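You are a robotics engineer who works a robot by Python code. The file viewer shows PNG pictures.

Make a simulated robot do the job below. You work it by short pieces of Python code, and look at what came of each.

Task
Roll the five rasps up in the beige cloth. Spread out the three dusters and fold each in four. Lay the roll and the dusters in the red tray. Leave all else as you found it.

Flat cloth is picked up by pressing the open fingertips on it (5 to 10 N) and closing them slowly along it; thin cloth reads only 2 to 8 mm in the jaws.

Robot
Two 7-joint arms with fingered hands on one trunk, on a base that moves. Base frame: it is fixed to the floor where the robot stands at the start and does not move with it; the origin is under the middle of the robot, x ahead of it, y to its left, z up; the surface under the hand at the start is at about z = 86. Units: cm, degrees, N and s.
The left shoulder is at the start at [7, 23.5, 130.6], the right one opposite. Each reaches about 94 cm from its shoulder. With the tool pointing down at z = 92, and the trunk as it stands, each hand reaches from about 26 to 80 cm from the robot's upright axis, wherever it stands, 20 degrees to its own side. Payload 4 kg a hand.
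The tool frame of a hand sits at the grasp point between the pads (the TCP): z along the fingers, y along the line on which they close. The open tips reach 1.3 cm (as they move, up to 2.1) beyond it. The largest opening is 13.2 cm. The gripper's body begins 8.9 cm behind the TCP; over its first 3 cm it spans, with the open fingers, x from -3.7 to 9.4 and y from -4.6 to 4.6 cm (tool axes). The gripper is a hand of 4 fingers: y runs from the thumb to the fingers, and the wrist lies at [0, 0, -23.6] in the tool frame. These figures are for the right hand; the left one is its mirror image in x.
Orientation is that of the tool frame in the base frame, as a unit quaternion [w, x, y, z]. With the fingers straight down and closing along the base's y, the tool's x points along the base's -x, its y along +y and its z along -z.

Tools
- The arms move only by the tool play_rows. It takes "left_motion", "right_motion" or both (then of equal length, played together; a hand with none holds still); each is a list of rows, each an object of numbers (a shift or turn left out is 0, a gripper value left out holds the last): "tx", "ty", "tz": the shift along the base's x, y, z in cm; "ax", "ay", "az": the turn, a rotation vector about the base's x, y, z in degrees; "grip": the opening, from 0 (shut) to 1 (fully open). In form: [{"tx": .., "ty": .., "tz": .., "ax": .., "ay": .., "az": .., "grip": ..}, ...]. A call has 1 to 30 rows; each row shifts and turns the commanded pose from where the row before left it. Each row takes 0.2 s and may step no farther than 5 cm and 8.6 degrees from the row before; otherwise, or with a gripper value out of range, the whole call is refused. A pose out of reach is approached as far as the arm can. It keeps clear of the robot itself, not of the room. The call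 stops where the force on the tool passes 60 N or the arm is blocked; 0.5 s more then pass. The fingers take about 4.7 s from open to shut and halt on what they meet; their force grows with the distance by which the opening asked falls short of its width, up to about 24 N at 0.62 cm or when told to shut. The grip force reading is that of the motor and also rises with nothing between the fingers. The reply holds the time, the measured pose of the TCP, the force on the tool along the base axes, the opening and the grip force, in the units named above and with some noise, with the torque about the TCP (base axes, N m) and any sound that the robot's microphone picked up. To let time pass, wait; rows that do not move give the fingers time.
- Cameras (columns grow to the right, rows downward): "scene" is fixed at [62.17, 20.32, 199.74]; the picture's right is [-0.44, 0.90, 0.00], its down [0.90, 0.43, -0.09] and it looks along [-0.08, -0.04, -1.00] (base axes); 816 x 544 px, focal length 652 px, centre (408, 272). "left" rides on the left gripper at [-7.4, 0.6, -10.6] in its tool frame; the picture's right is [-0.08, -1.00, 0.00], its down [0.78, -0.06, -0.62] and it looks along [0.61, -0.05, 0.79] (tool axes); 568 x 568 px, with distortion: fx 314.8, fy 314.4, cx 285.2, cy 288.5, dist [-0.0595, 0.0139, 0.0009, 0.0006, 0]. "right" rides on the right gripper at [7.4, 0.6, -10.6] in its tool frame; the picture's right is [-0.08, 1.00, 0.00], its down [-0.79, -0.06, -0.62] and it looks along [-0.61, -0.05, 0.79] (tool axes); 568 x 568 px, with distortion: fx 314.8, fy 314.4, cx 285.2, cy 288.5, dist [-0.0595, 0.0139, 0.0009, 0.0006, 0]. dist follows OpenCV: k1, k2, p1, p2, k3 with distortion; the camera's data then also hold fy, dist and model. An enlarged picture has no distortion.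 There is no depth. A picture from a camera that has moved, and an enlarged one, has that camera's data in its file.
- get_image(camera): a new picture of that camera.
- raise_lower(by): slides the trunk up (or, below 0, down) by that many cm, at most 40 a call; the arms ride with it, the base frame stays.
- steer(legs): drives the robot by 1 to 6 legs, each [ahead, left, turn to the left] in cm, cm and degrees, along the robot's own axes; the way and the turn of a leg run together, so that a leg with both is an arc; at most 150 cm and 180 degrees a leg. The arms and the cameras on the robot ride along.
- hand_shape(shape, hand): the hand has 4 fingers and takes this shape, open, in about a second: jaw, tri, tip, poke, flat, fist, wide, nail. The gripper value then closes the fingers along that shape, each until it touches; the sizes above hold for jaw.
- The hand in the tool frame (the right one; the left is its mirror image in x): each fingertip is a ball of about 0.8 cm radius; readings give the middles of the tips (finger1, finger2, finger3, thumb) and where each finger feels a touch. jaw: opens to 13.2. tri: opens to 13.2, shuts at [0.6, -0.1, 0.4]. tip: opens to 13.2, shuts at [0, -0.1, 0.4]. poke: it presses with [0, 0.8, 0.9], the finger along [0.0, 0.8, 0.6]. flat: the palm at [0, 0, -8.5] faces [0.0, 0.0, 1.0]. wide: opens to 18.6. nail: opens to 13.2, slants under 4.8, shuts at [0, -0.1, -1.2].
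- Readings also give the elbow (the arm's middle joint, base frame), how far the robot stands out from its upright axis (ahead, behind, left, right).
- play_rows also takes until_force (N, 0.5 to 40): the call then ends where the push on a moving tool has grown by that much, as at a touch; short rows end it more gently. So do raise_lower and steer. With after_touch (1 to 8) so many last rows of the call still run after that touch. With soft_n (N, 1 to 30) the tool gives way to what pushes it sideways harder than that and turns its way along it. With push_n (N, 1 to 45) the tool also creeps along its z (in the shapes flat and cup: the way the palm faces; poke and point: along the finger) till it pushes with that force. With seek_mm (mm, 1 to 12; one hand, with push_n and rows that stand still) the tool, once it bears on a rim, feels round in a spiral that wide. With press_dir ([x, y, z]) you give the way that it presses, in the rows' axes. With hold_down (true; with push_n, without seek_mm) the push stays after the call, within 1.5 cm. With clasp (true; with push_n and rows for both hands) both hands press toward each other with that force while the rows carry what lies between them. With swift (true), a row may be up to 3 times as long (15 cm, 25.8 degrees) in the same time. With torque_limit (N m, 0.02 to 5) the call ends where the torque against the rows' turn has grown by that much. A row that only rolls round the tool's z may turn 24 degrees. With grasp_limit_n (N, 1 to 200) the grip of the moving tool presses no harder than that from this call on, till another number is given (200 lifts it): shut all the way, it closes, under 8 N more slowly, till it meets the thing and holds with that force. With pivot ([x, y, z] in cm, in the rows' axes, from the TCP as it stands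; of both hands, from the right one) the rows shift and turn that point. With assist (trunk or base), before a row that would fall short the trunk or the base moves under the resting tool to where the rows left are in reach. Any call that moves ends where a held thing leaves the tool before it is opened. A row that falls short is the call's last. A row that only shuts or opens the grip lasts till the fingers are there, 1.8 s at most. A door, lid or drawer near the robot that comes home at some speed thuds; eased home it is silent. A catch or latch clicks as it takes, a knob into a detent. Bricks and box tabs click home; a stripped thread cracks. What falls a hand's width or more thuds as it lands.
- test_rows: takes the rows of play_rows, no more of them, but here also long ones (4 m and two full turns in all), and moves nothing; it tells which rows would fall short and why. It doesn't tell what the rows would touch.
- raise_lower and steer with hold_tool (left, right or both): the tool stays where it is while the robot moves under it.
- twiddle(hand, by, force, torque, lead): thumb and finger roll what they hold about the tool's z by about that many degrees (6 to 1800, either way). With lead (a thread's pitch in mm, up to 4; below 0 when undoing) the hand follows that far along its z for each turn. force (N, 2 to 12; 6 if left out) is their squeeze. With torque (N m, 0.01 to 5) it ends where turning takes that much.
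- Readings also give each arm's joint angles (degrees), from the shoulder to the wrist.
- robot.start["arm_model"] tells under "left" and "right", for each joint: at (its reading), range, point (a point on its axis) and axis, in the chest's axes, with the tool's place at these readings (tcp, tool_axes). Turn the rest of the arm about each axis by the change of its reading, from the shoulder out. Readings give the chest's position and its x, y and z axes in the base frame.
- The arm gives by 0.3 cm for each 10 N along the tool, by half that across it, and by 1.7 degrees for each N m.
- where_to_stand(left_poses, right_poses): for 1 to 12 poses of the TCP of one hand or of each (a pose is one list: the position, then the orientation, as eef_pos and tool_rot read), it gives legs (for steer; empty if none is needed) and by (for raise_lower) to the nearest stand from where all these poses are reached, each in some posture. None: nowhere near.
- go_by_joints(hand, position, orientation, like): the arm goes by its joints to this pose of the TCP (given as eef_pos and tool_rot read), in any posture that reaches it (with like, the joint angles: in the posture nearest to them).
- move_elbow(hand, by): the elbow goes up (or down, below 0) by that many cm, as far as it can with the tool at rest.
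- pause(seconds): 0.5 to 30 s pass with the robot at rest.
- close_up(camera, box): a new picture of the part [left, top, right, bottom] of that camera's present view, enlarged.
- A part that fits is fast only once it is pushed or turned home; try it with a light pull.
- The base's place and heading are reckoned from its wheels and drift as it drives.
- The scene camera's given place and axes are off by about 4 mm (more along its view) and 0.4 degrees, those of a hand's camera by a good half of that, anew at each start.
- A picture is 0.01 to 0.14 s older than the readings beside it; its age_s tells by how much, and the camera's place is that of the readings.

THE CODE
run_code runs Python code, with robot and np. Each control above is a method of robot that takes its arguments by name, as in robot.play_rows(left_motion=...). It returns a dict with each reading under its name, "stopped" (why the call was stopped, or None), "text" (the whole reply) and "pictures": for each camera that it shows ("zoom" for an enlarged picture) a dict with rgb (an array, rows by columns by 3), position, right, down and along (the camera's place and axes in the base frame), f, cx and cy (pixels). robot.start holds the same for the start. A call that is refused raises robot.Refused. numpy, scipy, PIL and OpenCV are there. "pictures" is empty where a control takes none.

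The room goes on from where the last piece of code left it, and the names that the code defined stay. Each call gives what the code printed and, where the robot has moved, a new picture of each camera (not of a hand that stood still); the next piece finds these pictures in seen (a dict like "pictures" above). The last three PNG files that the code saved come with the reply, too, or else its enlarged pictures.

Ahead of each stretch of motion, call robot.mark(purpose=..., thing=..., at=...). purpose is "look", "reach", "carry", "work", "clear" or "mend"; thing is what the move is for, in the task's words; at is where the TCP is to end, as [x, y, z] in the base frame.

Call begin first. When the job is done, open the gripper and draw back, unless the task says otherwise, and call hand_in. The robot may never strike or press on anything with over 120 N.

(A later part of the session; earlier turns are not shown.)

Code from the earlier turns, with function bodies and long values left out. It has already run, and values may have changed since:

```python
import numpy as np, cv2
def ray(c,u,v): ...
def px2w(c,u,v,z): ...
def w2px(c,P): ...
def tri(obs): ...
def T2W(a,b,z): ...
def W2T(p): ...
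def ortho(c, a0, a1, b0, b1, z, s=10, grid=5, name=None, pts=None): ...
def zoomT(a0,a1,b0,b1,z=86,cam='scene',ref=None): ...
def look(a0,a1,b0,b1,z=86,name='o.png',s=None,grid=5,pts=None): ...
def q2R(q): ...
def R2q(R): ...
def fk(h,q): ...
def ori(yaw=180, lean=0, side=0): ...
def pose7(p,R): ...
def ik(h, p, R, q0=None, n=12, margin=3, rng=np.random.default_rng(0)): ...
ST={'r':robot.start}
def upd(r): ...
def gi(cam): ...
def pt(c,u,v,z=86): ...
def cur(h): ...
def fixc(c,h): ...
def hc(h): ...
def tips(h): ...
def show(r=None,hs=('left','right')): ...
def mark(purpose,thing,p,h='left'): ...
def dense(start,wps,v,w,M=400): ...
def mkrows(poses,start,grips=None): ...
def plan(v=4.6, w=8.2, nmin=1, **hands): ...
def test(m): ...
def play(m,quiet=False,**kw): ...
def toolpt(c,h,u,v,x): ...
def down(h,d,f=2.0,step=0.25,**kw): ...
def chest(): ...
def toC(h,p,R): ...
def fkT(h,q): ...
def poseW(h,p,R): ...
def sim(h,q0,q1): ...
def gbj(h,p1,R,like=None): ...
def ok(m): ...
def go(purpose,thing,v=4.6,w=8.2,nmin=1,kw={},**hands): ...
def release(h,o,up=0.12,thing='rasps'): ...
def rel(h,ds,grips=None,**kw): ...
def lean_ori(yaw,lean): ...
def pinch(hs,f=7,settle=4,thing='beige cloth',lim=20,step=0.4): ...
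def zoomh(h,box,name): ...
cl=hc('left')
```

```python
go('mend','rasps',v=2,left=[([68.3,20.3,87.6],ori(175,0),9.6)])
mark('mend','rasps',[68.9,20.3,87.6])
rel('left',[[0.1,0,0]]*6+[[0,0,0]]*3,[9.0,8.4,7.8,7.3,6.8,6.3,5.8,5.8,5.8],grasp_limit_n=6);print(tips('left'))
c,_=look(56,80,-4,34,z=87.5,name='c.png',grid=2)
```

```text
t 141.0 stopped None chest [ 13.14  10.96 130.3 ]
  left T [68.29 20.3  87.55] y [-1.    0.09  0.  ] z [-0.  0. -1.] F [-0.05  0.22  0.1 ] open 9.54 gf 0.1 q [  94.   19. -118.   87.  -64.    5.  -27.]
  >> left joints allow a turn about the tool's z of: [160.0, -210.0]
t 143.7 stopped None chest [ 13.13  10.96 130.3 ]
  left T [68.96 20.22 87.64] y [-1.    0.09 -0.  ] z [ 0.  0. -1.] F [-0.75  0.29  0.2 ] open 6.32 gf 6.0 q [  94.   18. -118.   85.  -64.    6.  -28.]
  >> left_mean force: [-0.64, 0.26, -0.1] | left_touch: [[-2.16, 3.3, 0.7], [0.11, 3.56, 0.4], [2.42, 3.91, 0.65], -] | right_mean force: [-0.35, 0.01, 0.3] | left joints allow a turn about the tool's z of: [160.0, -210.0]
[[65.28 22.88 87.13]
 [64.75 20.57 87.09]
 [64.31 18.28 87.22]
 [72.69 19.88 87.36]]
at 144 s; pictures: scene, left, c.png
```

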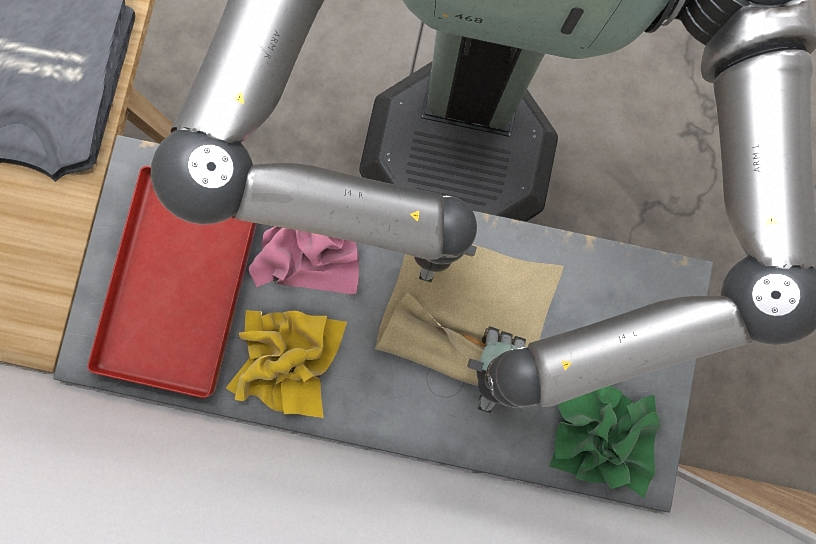

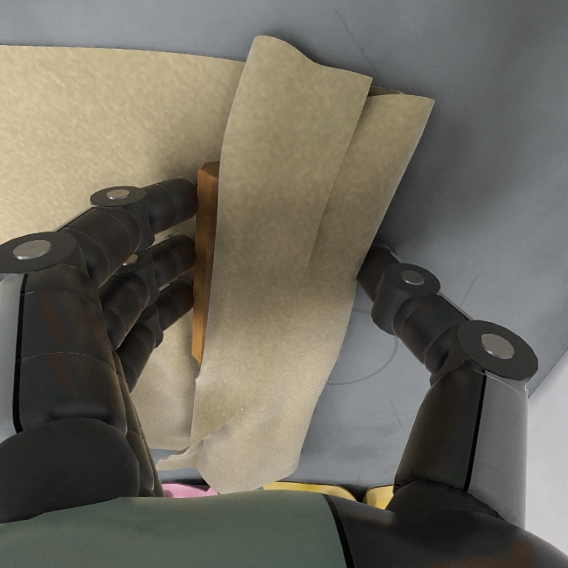

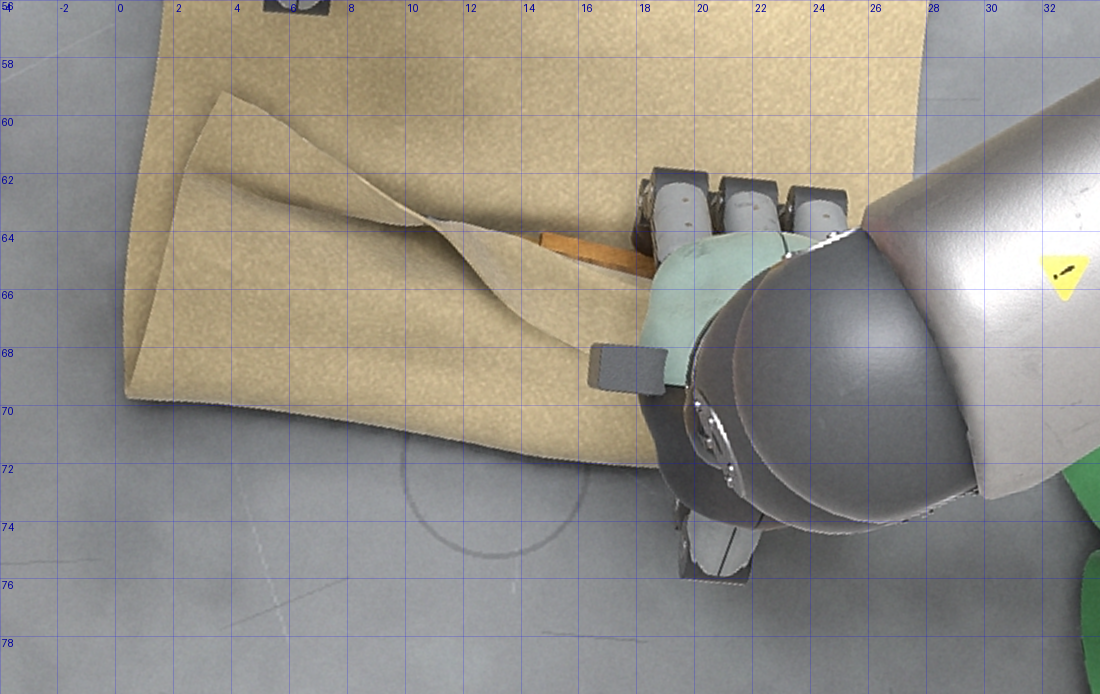

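```python
release('left',7.4,up=0,thing='rasps')
go('work','beige cloth',v=1.6,left=[([68.9,20.4,90.6],None),([67.6,20.8,91.9],None),([66.0,21.2,91.6],None)])
cl=hc('left');ortho(cl,58,80,8,32,89,s=35,grid=1,name='a.png');print(tips('left'))
c,_=look(56,80,-4,34,z=88.5,name='c.png',grid=2)
```

```text
t 144.6 stopped None chest [ 13.12  10.95 130.3 ]
  left T [68.96 20.23 87.63] y [-1.    0.09  0.  ] z [-0.  0. -1.] F [-0.85  0.31 -0.2 ] open 7.38 gf 0.1 q [  94.   18. -118.   85.  -64.    6.  -28.]
  >> left_mean force: [-0.78, 0.11, -0.16] | left_touch: [-, -, [2.4, 3.9, 0.56], -] | right_mean force: [-0.35, 0.03, 0.28] | left joints allow a turn about the tool's z of: [160.0, -210.0]
t 146.4 stopped None chest [ 13.14  10.97 130.38]
  left T [65.98 21.23 91.53] y [-1.    0.09 -0.  ] z [ 0.  0. -1.] F [-0.08  0.53 -0.1 ] open 7.38 gf 0.0 q [  99.   23. -116.   96.  -67.    5.  -23.]
  >> left joints allow a turn about the tool's z of: [160.0, -200.0]
[[61.76 23.88 91.05]
 [61.48 21.68 91.  ]
 [61.34 19.28 91.11]
 [70.68 20.8  91.14]]
at 146 s; pictures: scene, left, a.png, c.png
```

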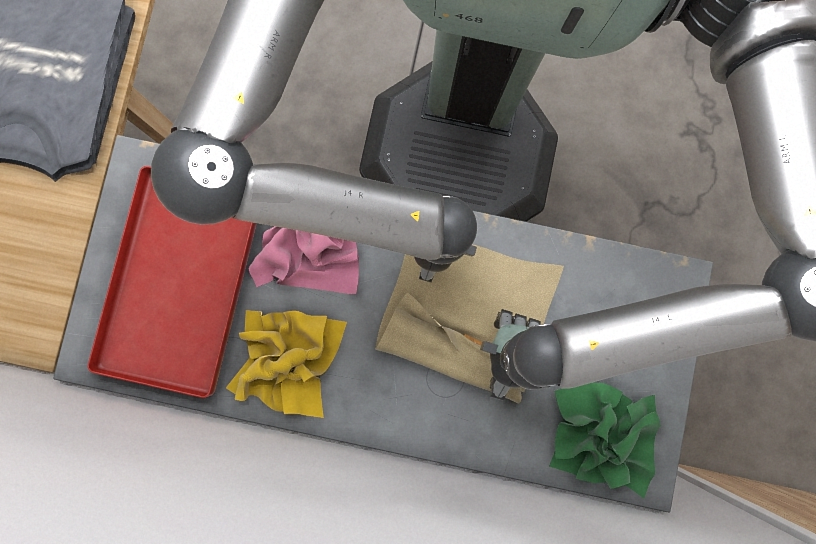

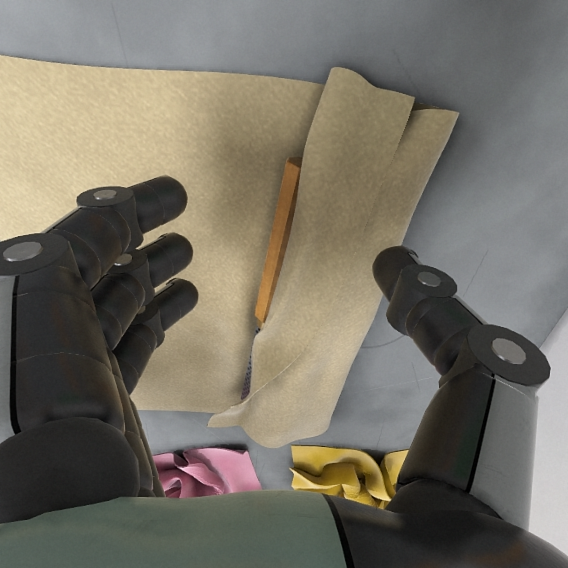

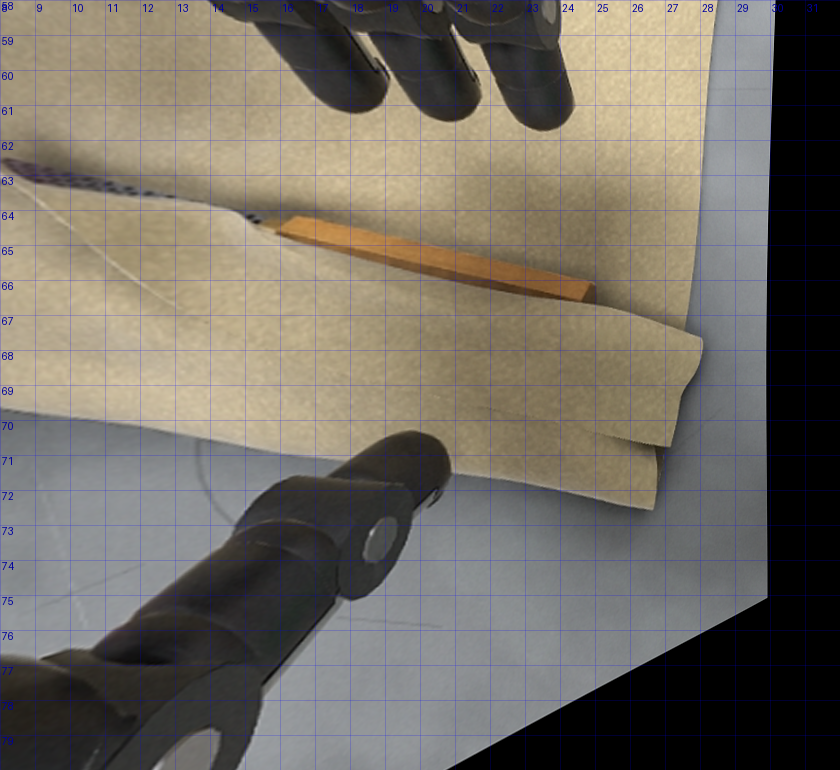

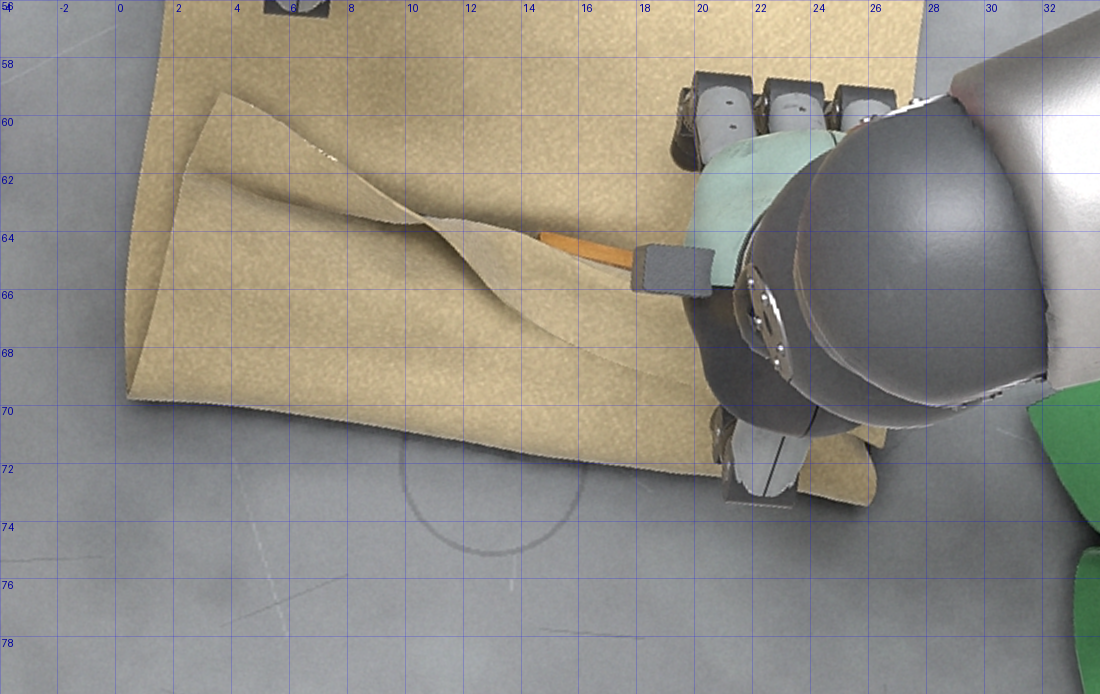

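```python
mark('work','beige cloth',[61.5,21.6,89.8])
rel('left',[[-0.25,0,-0.3],[-0.25,0,-0.3],[-0.1,0,-0.25]]+[[0,0,-0.18]]*8,until_force=1.0);print(tips('left'))
rel('left',[[-0.3,0.03,0.05],[-0.5,0.05,0.05],[-0.6,0.06,0.03],[-0.6,0.06,0],[-0.6,0.06,0],[-0.6,0.06,-0.05],[-0.5,0.05,-0.05]],until_force=4);print(tips('left'))
c,_=look(56,80,-4,34,z=88.5,name='c.png',grid=2)
```

```text
t 149.5 stopped stopped in row 11 (left hand): the force on the tool changed by as much as was asked; the commanded pose now lies on the row's line, as far along as the tool got chest [ 13.14  10.97 130.38]
  left T [65.44 21.29 89.34] y [-1.    0.09 -0.  ] z [ 0.  0. -1.] F [0.07 0.29 0.7 ] open 7.4 gf 0.1 q [  96.   23. -117.   96.  -65.    3.  -23.]
  >> left joints allow a turn about the tool's z of: [160.0, -200.0] | stopped in row 11 (left hand): the force on the tool changed by as much as was asked; the commanded pose now lies on the row's line, as far along as the tool got
[[61.22 23.95 88.86]
 [60.94 21.75 88.81]
 [60.8  19.35 88.92]
 [70.09 20.87 89.01]]
t 151.4 stopped None chest [ 13.11  10.97 130.38]
  left T [61.68 21.63 89.44] y [-1.    0.09 -0.  ] z [ 0.  0. -1.] F [0.32 0.03 3.9 ] open 7.45 gf 0.3 q [  96.   26. -116.  105.  -66.   -1.  -18.]
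  >> left joints allow a turn about the tool's z of: [160.0, -190.0]
[[57.47 24.29 88.94]
 [57.17 22.1  88.9 ]
 [57.03 19.69 89.01]
 [66.35 21.26 89.04]]
at 152 s; pictures: scene, left, c.png
```

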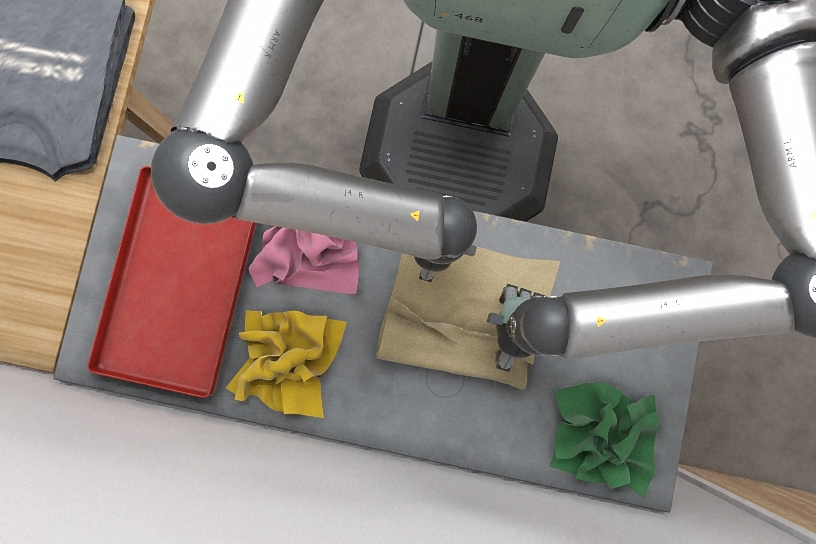

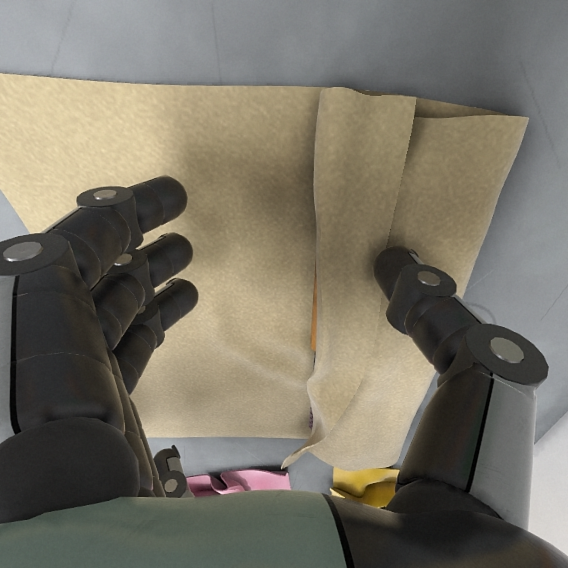

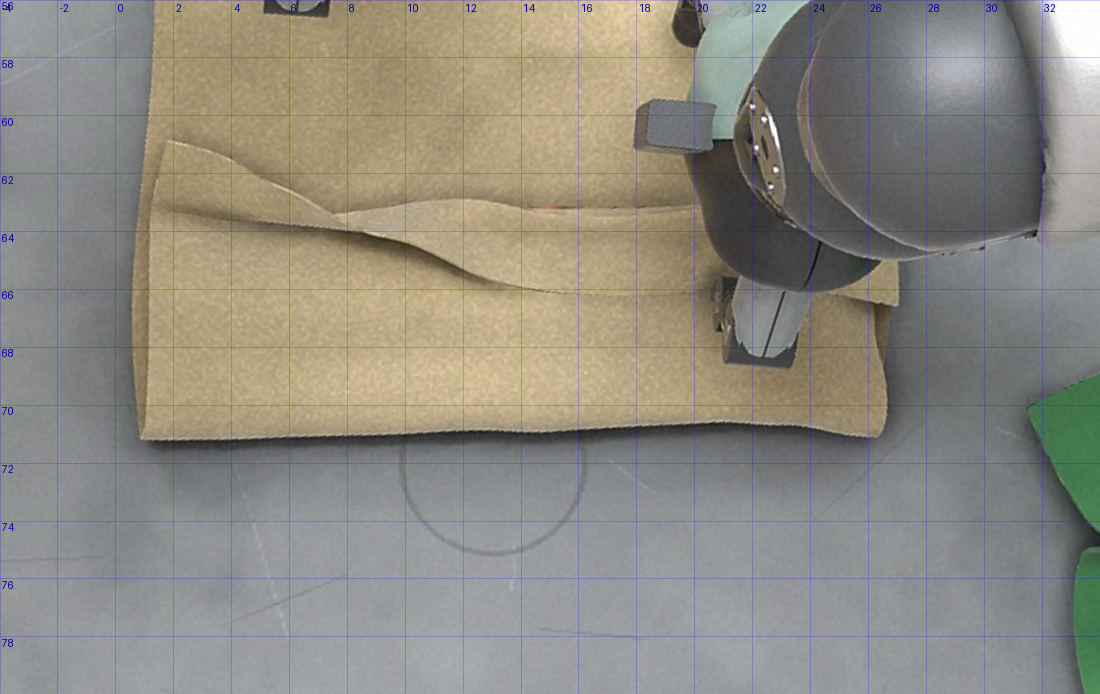

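```python
mark('work','beige cloth',[56.8,21.9,89.0])
rel('left',[[0,0,0.27],[-0.4,0,0.02],[-0.7,0,0],[-0.8,0,0],[-0.8,0,0],[-0.8,0,-0.1],[-0.7,0,-0.25],[-0.6,0,-0.3]],until_force=3);print(tips('left'))
c,_=look(54,78,-4,34,z=88,name='c.png',grid=2)
```

```text
t 154.4 stopped None chest [ 13.11  10.99 130.38]
  left T [56.91 21.68 89.01] y [-1.    0.09 -0.  ] z [ 0.  0. -1.] F [-0.46  0.21 -0.4 ] open 7.33 gf 0.1 q [  95.   28. -116.  114.  -67.   -5.  -12.]
  >> left joints allow a turn about the tool's z of: [170.0, -180.0]
[[52.69 24.33 88.52]
 [52.4  22.14 88.47]
 [52.26 19.73 88.59]
 [61.51 21.28 88.74]]
at 154 s; pictures: scene, left, c.png
```

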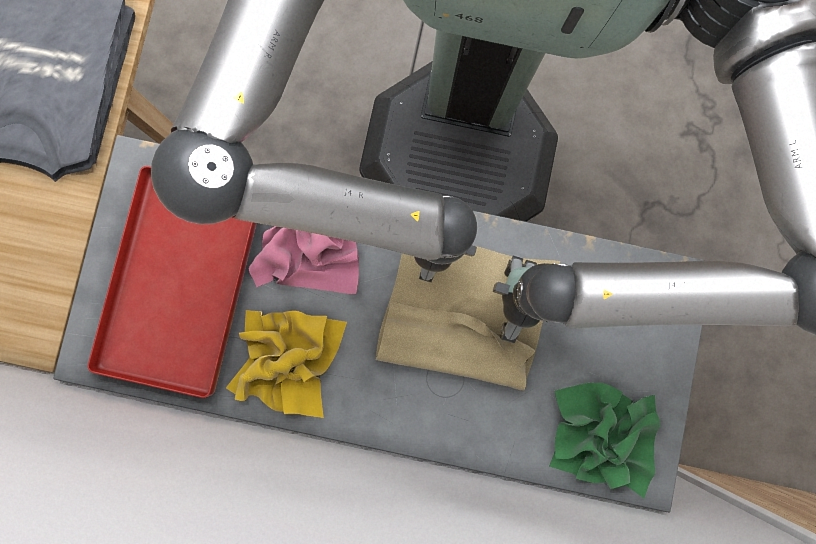

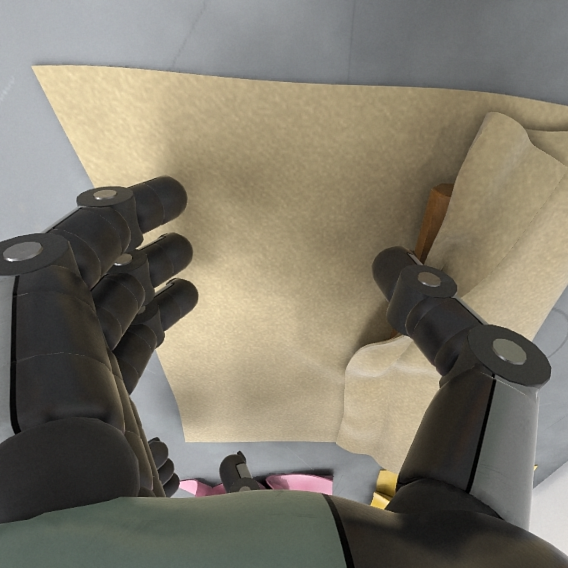

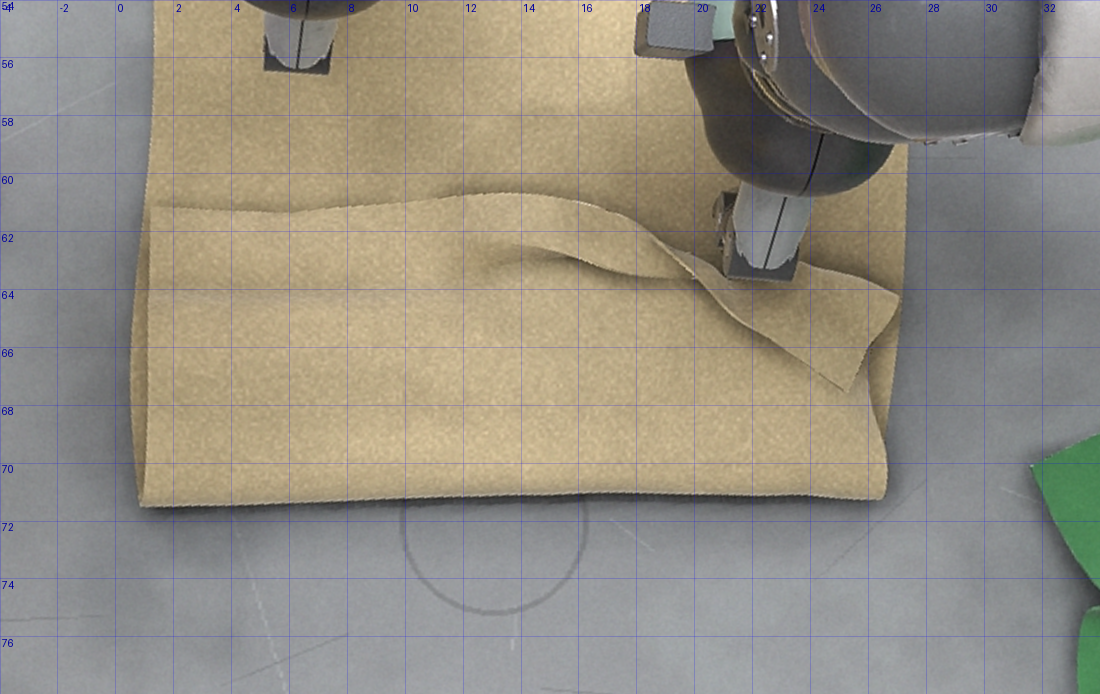

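```python
go('reach','beige cloth',v=1.3,nmin=9,left=[([54,23,89.8],None,2.6),([51.3,24.2,89.0],ori(179,-3),2.6)],right=[([50.5,5.8,89.0],ori(174,-3),2.6)])
cl=hc('left');cr=hc('right')
a=ortho(cl,41,60,12,33,86.1,s=28,grid=1,name='a.png');b=ortho(cr,41,60,-4,17,86.1,s=28,grid=1,name='b.png');print(tips('left'),tips('right'))
```

```text
t 156.7 stopped None chest [ 13.09  11.   130.39]
  left T [51.19 24.19 89.06] y [-1.    0.02  0.05] z [-0.05  0.   -1.  ] F [-0.24  0.26 -0.4 ] open 2.65 gf 0.1 q [  95.   33. -117.  124.  -67.   -6.   -4.]
  right T [50.5   5.75 88.99] y [-0.99  0.1   0.05] z [-0.05 -0.   -1.  ] F [-0.41 -0.    0.7 ] open 2.69 gf 0.0 q [  97.   13. -117.  116.  -64.   -1.   16.]
  >> left joints allow a turn about the tool's z of: [170.0, -180.0] | right joints allow a turn about the tool's z of: [160.0, -200.0]
[[49.16 26.47 88.66]
 [49.07 24.19 88.7 ]
 [49.15 21.98 88.62]
 [53.25 24.12 88.67]] [[48.1   3.73 88.57]
 [48.31  6.01 88.6 ]
 [48.66  8.25 88.52]
 [52.78  5.48 88.67]]
at 157 s; pictures: scene, right, left, a.png, b.png
```

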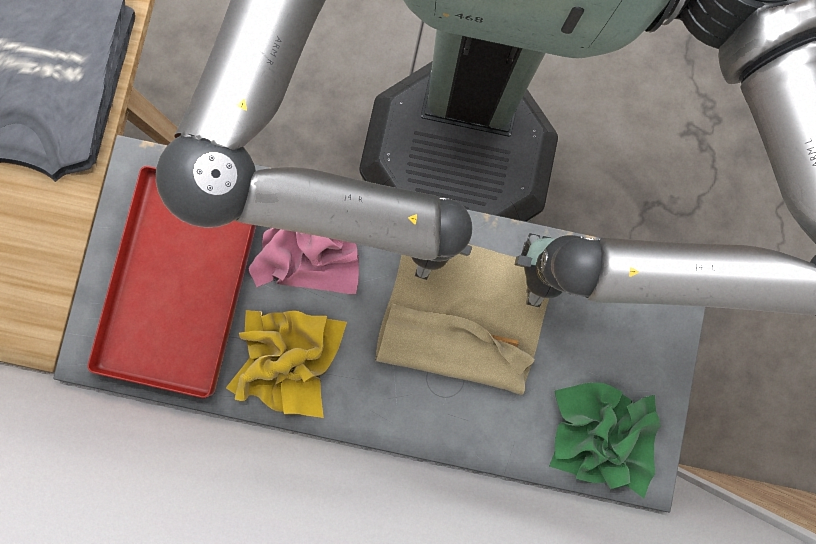

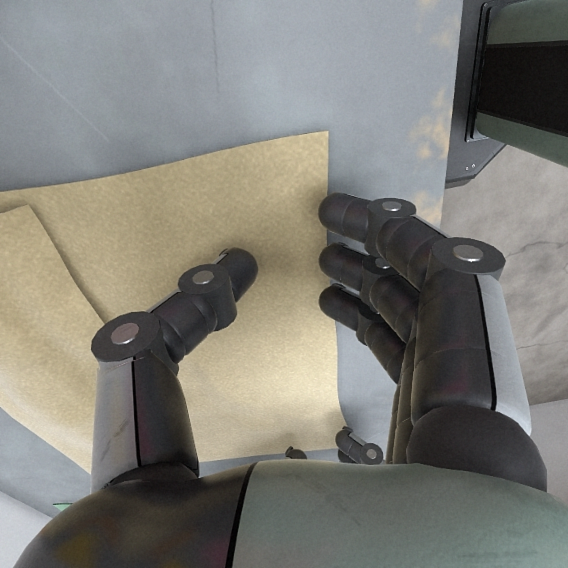

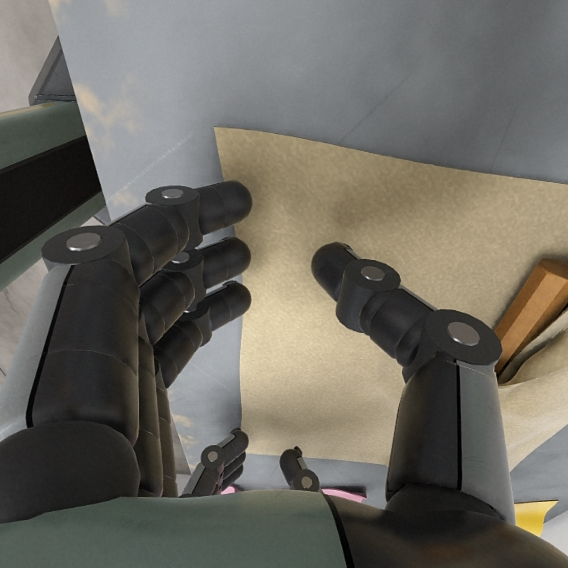

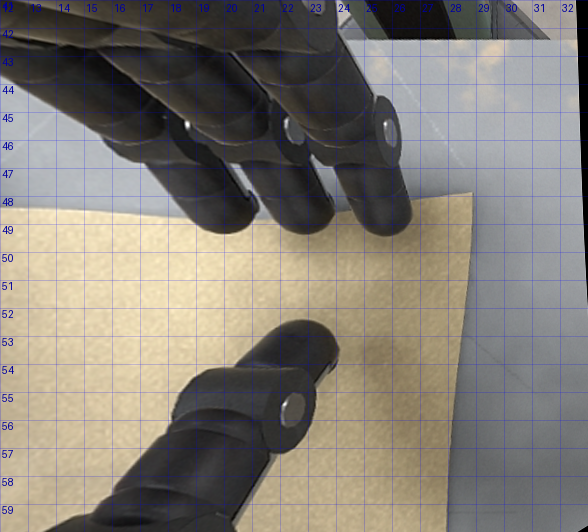

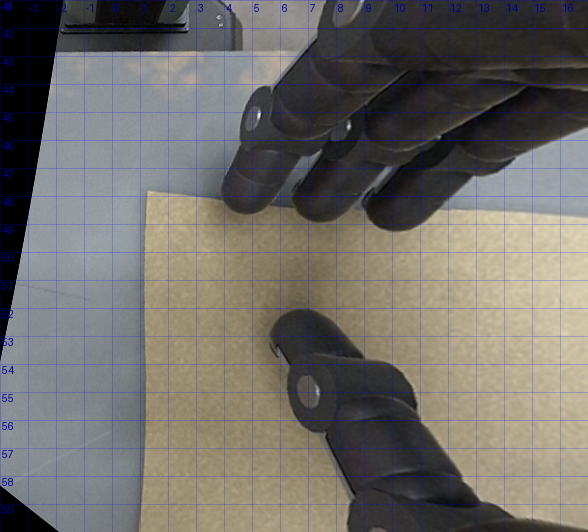

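```python
go('reach','beige cloth',v=1.2,left=[([51.1,24.2,87.6],ori(181,-3.5))],right=[([50.95,5.8,87.65],ori(175,-4.3))])
pinch(['left','right'],lim=12,settle=4)
zoomh('right',[170,150,390,370],'a.png');zoomh('left',[190,150,410,370],'b.png');print(ST['r']['left_fingertips'],ST['r']['right_fingertips'])
```

```text
t 157.7 stopped None chest [ 13.13  10.99 130.41]
  left T [51.22 24.27 87.53] y [-1.   -0.02  0.06] z [-0.06  0.   -1.  ] F [-0.24  0.26  1.  ] open 2.6 gf 0.0 q [  93.   33. -118.  122.  -66.   -7.   -3.]
  right T [50.99  5.83 87.66] y [-0.99  0.09  0.07] z [-0.07  0.   -1.  ] F [ 0.03 -0.32  2.3 ] open 2.7 gf 0.0 q [  96.   13. -118.  113.  -62.   -1.   13.]
  >> left joints allow a turn about the tool's z of: [170.0, -180.0] | right joints allow a turn about the tool's z of: [160.0, -190.0]
t 163.2 stopped None chest [ 13.    10.96 130.41]
  left T [51.22 24.15 87.47] y [-1.   -0.02  0.06] z [-0.06 -0.   -1.  ] F [ 1.94 -0.06  6.6 ] open 0.0 gf 11.7 q [  93.   33. -118.  122.  -66.   -8.   -3.]
  right T [50.96  5.87 87.59] y [-0.99  0.09  0.07] z [-0.07  0.01 -1.  ] F [ 1.19 -0.18  6.9 ] open 0.0 gf 12.4 q [  96.   13. -118.  113.  -62.   -1.   13.]
  >> left_mean force: [0.46, 0.65, 6.63] | right_mean force: [0.57, -0.13, 6.42] | left joints allow a turn about the tool's z of: [170.0, -180.0] | right joints allow a turn about the tool's z of: [160.0, -190.0]
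[[-2.29, -0.27, 0.18], [0.09, 0.73, 0.54], [2.29, -0.21, 0.29], [-0.04, -0.93, 0.21]] [[2.27, -0.72, 0.3], [0.02, 0.71, 0.76], [-2.28, -0.59, 0.2], [0.04, -0.43, 0.39]]
at 163 s; pictures: scene, right, left, a.png, b.png
```

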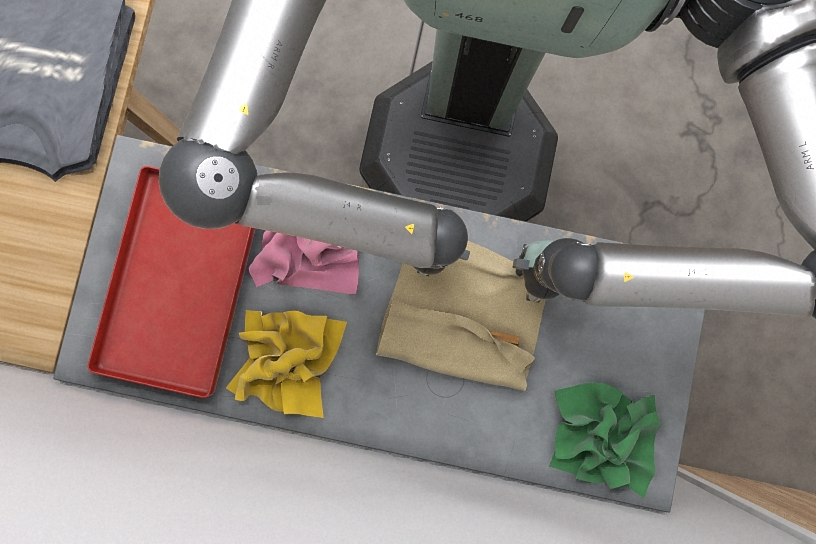

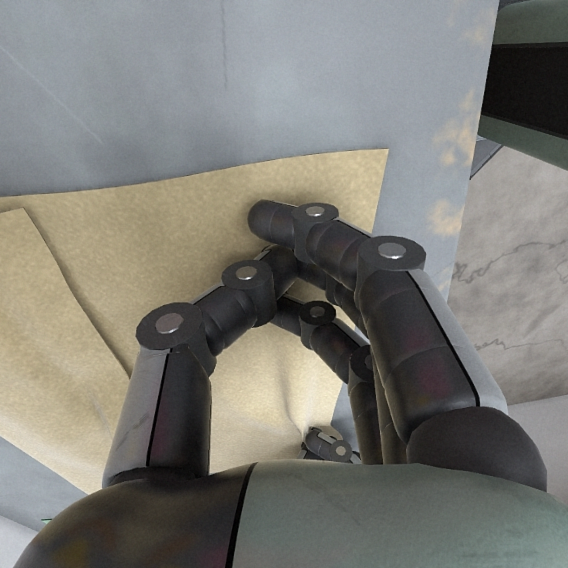

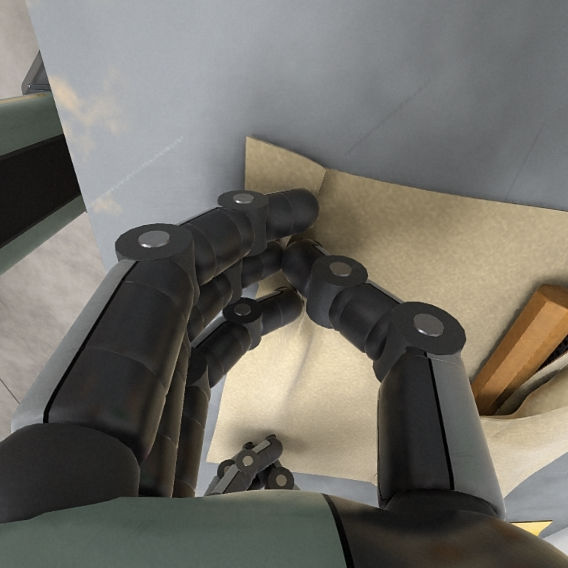

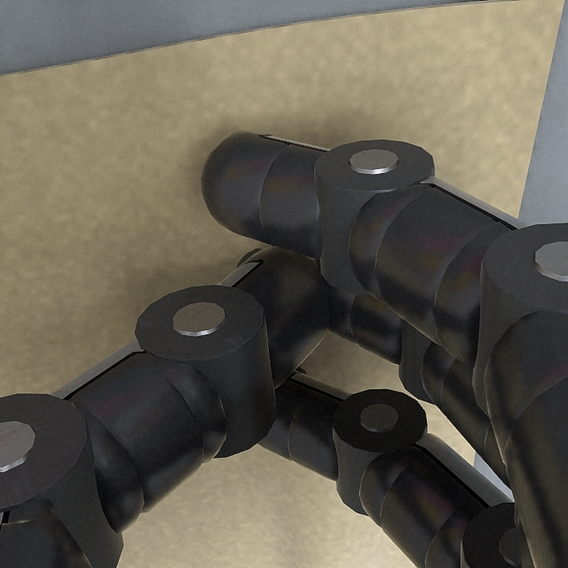

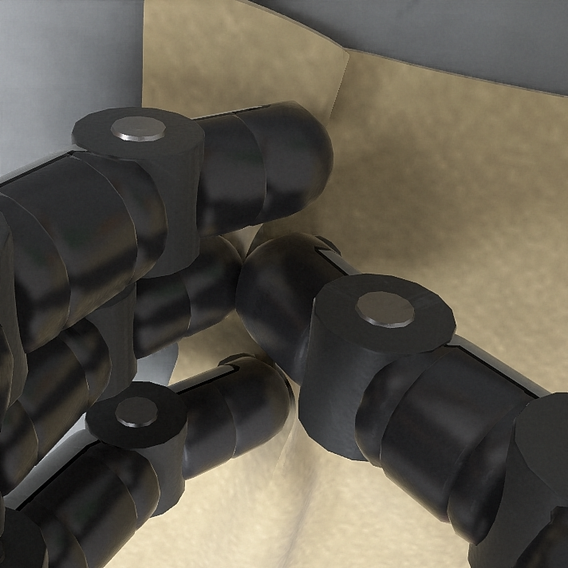

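```python
print(ST['r']['left_wrist_torque'],ST['r']['right_wrist_torque'])
go('mend','beige cloth',v=0.5,nmin=7,left=[([51.2,24.2,88.3],None),([51.3,24.2,88.9],ori(181,-1.8),3.0)],right=[([50.9,5.8,88.4],None),([49.2,5.8,89.0],ori(177,-1.8),3.0)])
cl=hc('left');cr=hc('right')
a=ortho(cl,41,60,12,33,86.1,s=28,grid=1,name='a.png');b=ortho(cr,41,60,-4,17,86.1,s=28,grid=1,name='b.png');print(tips('left'),tips('right'))
c,_=look(42,78,-4,34,z=87,name='c.png',grid=2)
```

```text
[0.0, -0.02, 0.0] [0.02, -0.04, 0.0]
t 165.2 stopped None chest [ 13.04  11.02 130.42]
  left T [51.17 24.3  88.71] y [-1.   -0.02  0.03] z [-0.03 -0.   -1.  ] F [-0.39  0.09 -0.3 ] open 2.84 gf 0.0 q [  94.   34. -117.  124.  -67.   -8.   -2.]
  right T [49.16  5.78 88.8 ] y [-1.    0.05  0.03] z [-0.03 -0.01 -1.  ] F [-0.17  0.14  0.5 ] open 2.91 gf 0.1 q [  97.   12. -117.  119.  -64.   -4.   17.]
  >> left joints allow a turn about the tool's z of: [170.0, -170.0] | right joints allow a turn about the tool's z of: [160.0, -200.0]
[[48.89 26.54 88.26]
 [48.91 24.18 88.37]
 [48.89 21.92 88.27]
 [53.55 24.32 88.23]] [[46.7   3.63 88.44]
 [46.87  5.88 88.37]
 [46.98  8.18 88.35]
 [51.52  5.65 88.34]]
at 165 s; pictures: scene, right, left, a.png, b.png, c.png
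```

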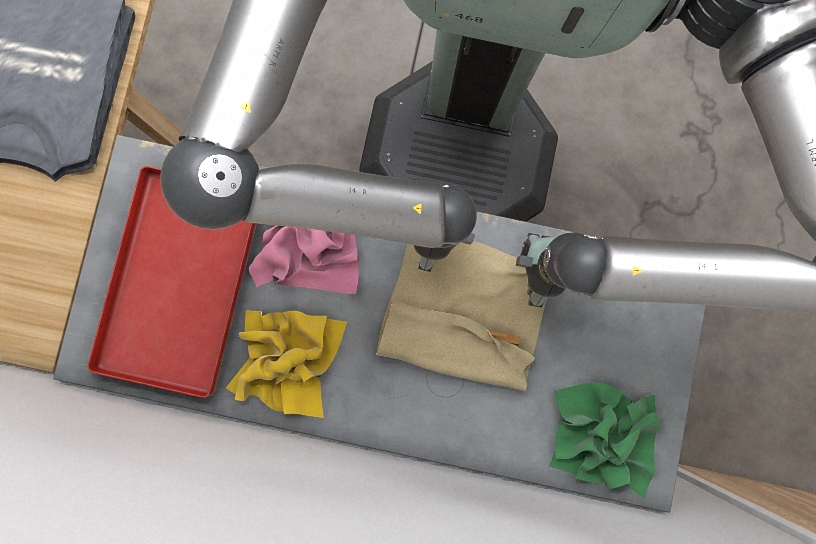

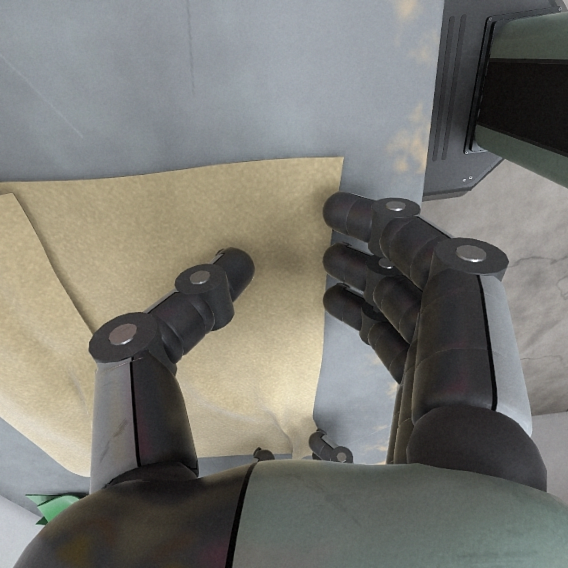

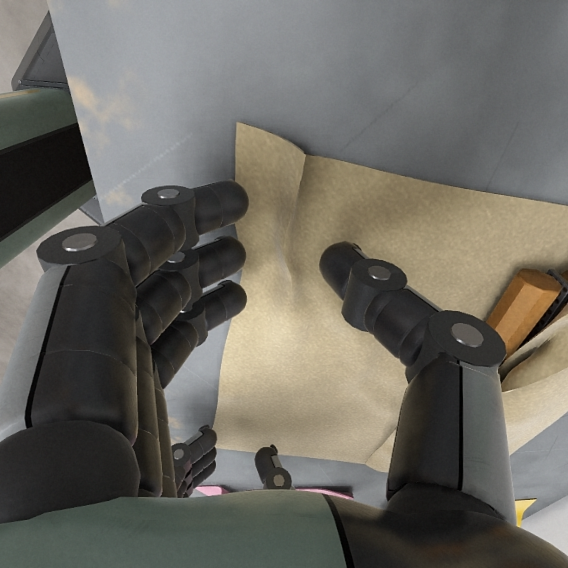

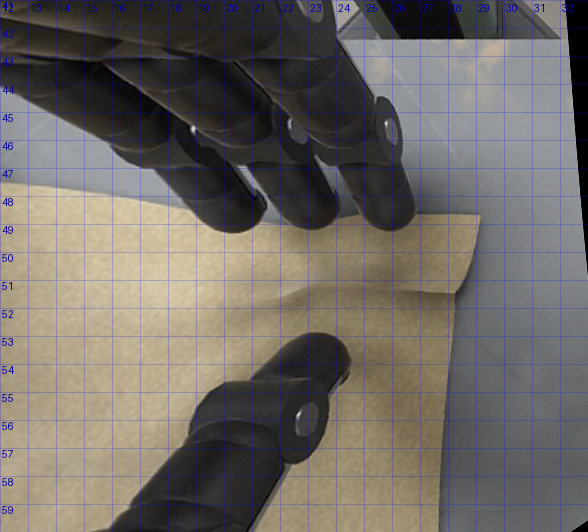

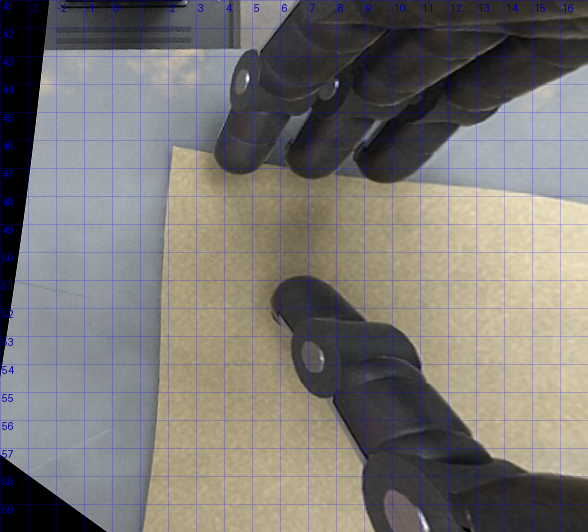

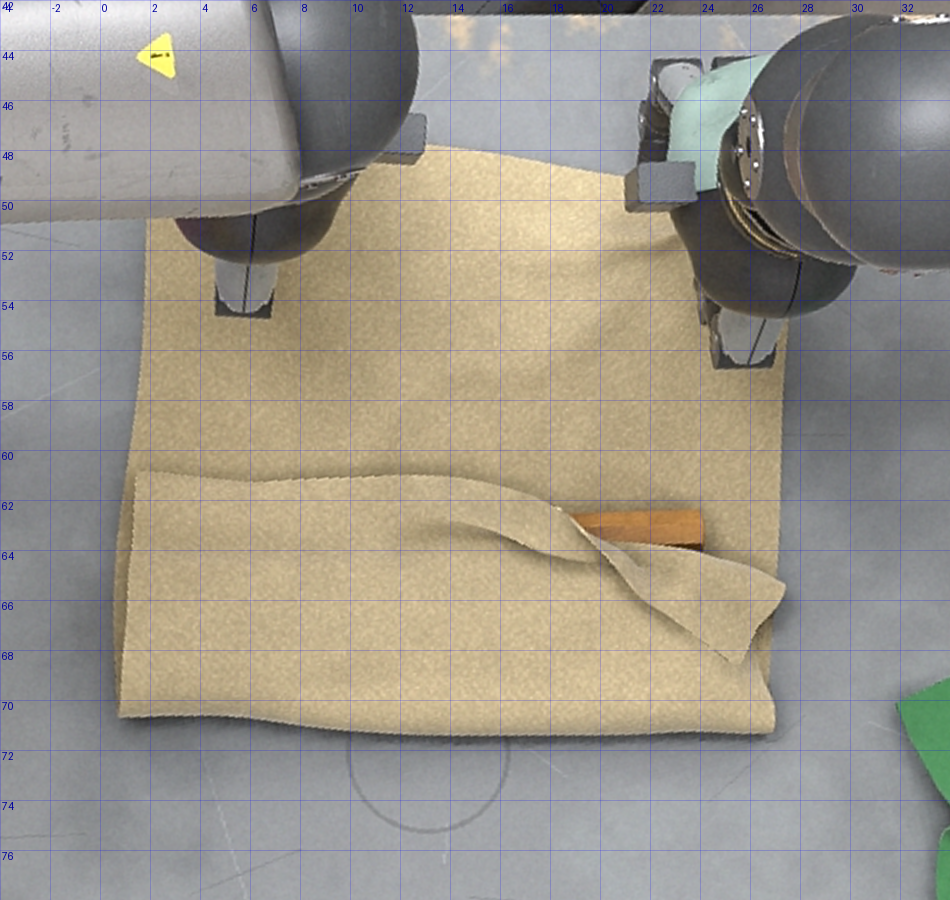

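```python
BASE={}
def zero(hs):
    for h in hs: BASE[h]=(np.array(ST['r'][h+'_force']),np.array(ST['r'][h+'_wrist_torque']))
def share(h):
    r=ST['r'];R=q2R(r[h+'_tool_rot']);F=np.array(r[h+'_force'])-BASE[h][0];T=(np.array(r[h+'_wrist_torque'])-BASE[h][1])*100
    T=T-np.cross(1.3*R[:,2],F);t=np.array(r[h+'_fingertips']);n=3 if r[h+'_shape']=='jaw' else 1
    yf=t[1,1] if n==3 else min(t[:3,1]);yt=t[3,1];Fn=-F@R[:,2]
    yc=(T@np.cross(R[:,1],-R[:,2]))/max(Fn,0.5);xc=(T@np.cross(R[:,0],-R[:,2]))/max(Fn,0.5)
    return round(float((yf-yc)/(yf-yt)),2),round(float(Fn),1),round(float(xc),1)
def press(hs,f=9,n=6,dl={}):
    m={}
    for h in hs:
        R=q2R(ST['r'][h+'_tool_rot']);a=R[:,0]*dl.get(h,0)   # dl>0: thumb goes down
        a=a*(-1 if (np.cross(R[:,0],-R[:,1])@R[:,2])<0 else 1)
        m[h+'_motion']=[dict(ax=float(a[0]),ay=float(a[1]),az=float(a[2]))]+[{'tz':0}]*(n-1)
    r=upd(robot.play_rows(**m,push_n=f,hold_down=True))
    for h in hs: print(h,'thumb share,F,x',share(h),'z',cur(h)[0][2],'tips z',np.array(r[h+'_fingertips'])[:,2],r[h+'_wrist_torque'],r['stopped'])
    return r
zero(['left','right']);print(BASE)
go('mend','beige cloth',v=1.0,left=[([51.6,24.2,87.65],ori(179,-1.8))],right=[([49.65,6.2,87.8],ori(173,-1.8))])
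press(['left','right']);
```

```text
{'left': (array([-0.4,  0. , -0.3]), array([ 0.  , -0.07,  0.01])), 'right': (array([-0.2,  0.1,  0.5]), array([-0.01, -0.04, -0.01]))}
t 166.1 stopped None chest [ 13.08  11.01 130.43]
  left T [51.61 24.24 87.58] y [-1.    0.02  0.03] z [-0.03  0.   -1.  ] F [-0.49  0.12 -0.4 ] open 2.86 gf 0.0 q [  93.   33. -118.  122.  -66.  -10.   -5.]
  right T [49.69  6.17 87.81] y [-0.99  0.12  0.03] z [-0.03  0.   -1.  ] F [-0.12  0.34  0.6 ] open 2.91 gf 0.0 q [  95.   12. -117.  116.  -64.   -5.   19.]
  >> left joints allow a turn about the tool's z of: [170.0, -180.0] | right joints allow a turn about the tool's z of: [160.0, -200.0]
left thumb share,F,x (0.89, 9.5, 0.4) z 87.4 tips z [0.5  0.42 0.47 0.36] [0.02, -0.25, 0.03] None
right thumb share,F,x (1.06, 8.8, -0.4) z 87.49000000000001 tips z [0.44 0.49 0.5  0.24] [0.04, -0.28, -0.02] None
at 167 s; pictures: scene, right, left
```

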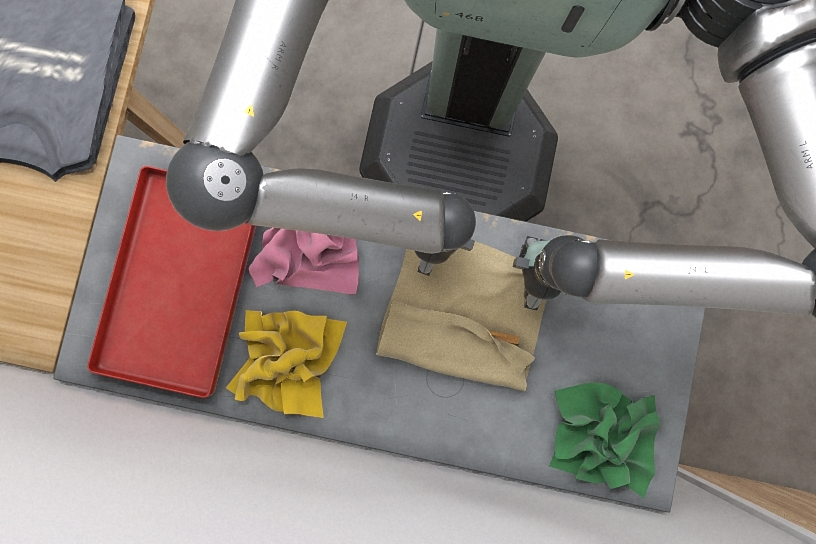

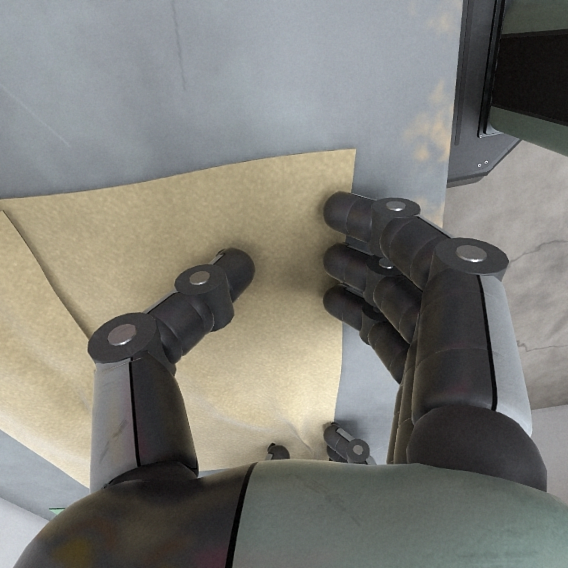

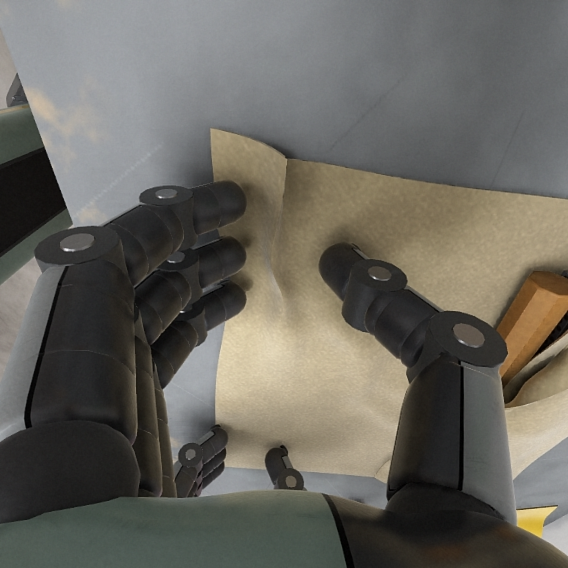

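```python
press(['left','right'],n=4,dl={'left':-1.5,'right':-2.2});show()
```

```text
left thumb share,F,x (0.21, 10.6, 0.8) z 87.34 tips z [0.5  0.49 0.5  0.36] [-0.1, 0.05, -0.03] None
right thumb share,F,x (0.3, 7.2, -2.2) z 87.47 tips z [0.44 0.49 0.5  0.41] [0.13, 0.04, 0.0] None
t 168.7 stopped None chest [ 12.91  10.99 130.41]
  left T [51.59 24.15 87.34] y [-1.    0.02  0.01] z [-0.01  0.   -1.  ] F [-1.    0.96 10.3 ] open 3.15 gf 0.1 q [  93.   33. -118.  123.  -66.  -12.   -4.]
  right T [49.6   6.18 87.47] y [-0.99  0.12 -0.  ] z [ 0.  0. -1.] F [-0.58 -0.68  7.7 ] open 3.01 gf 0.0 q [  95.   11. -118.  117.  -64.   -8.   20.]
  >> left_mean force: [-1.19, 0.64, 8.72] | left_still pressing with: 9 | right_mean force: [-0.5, -0.81, 8.24] | right_still pressing with: 9 | left joints allow a turn about the tool's z of: [170.0, -180.0] | right joints allow a turn about the tool's z of: [150.0, -200.0]
at 169 s; pictures: scene
```

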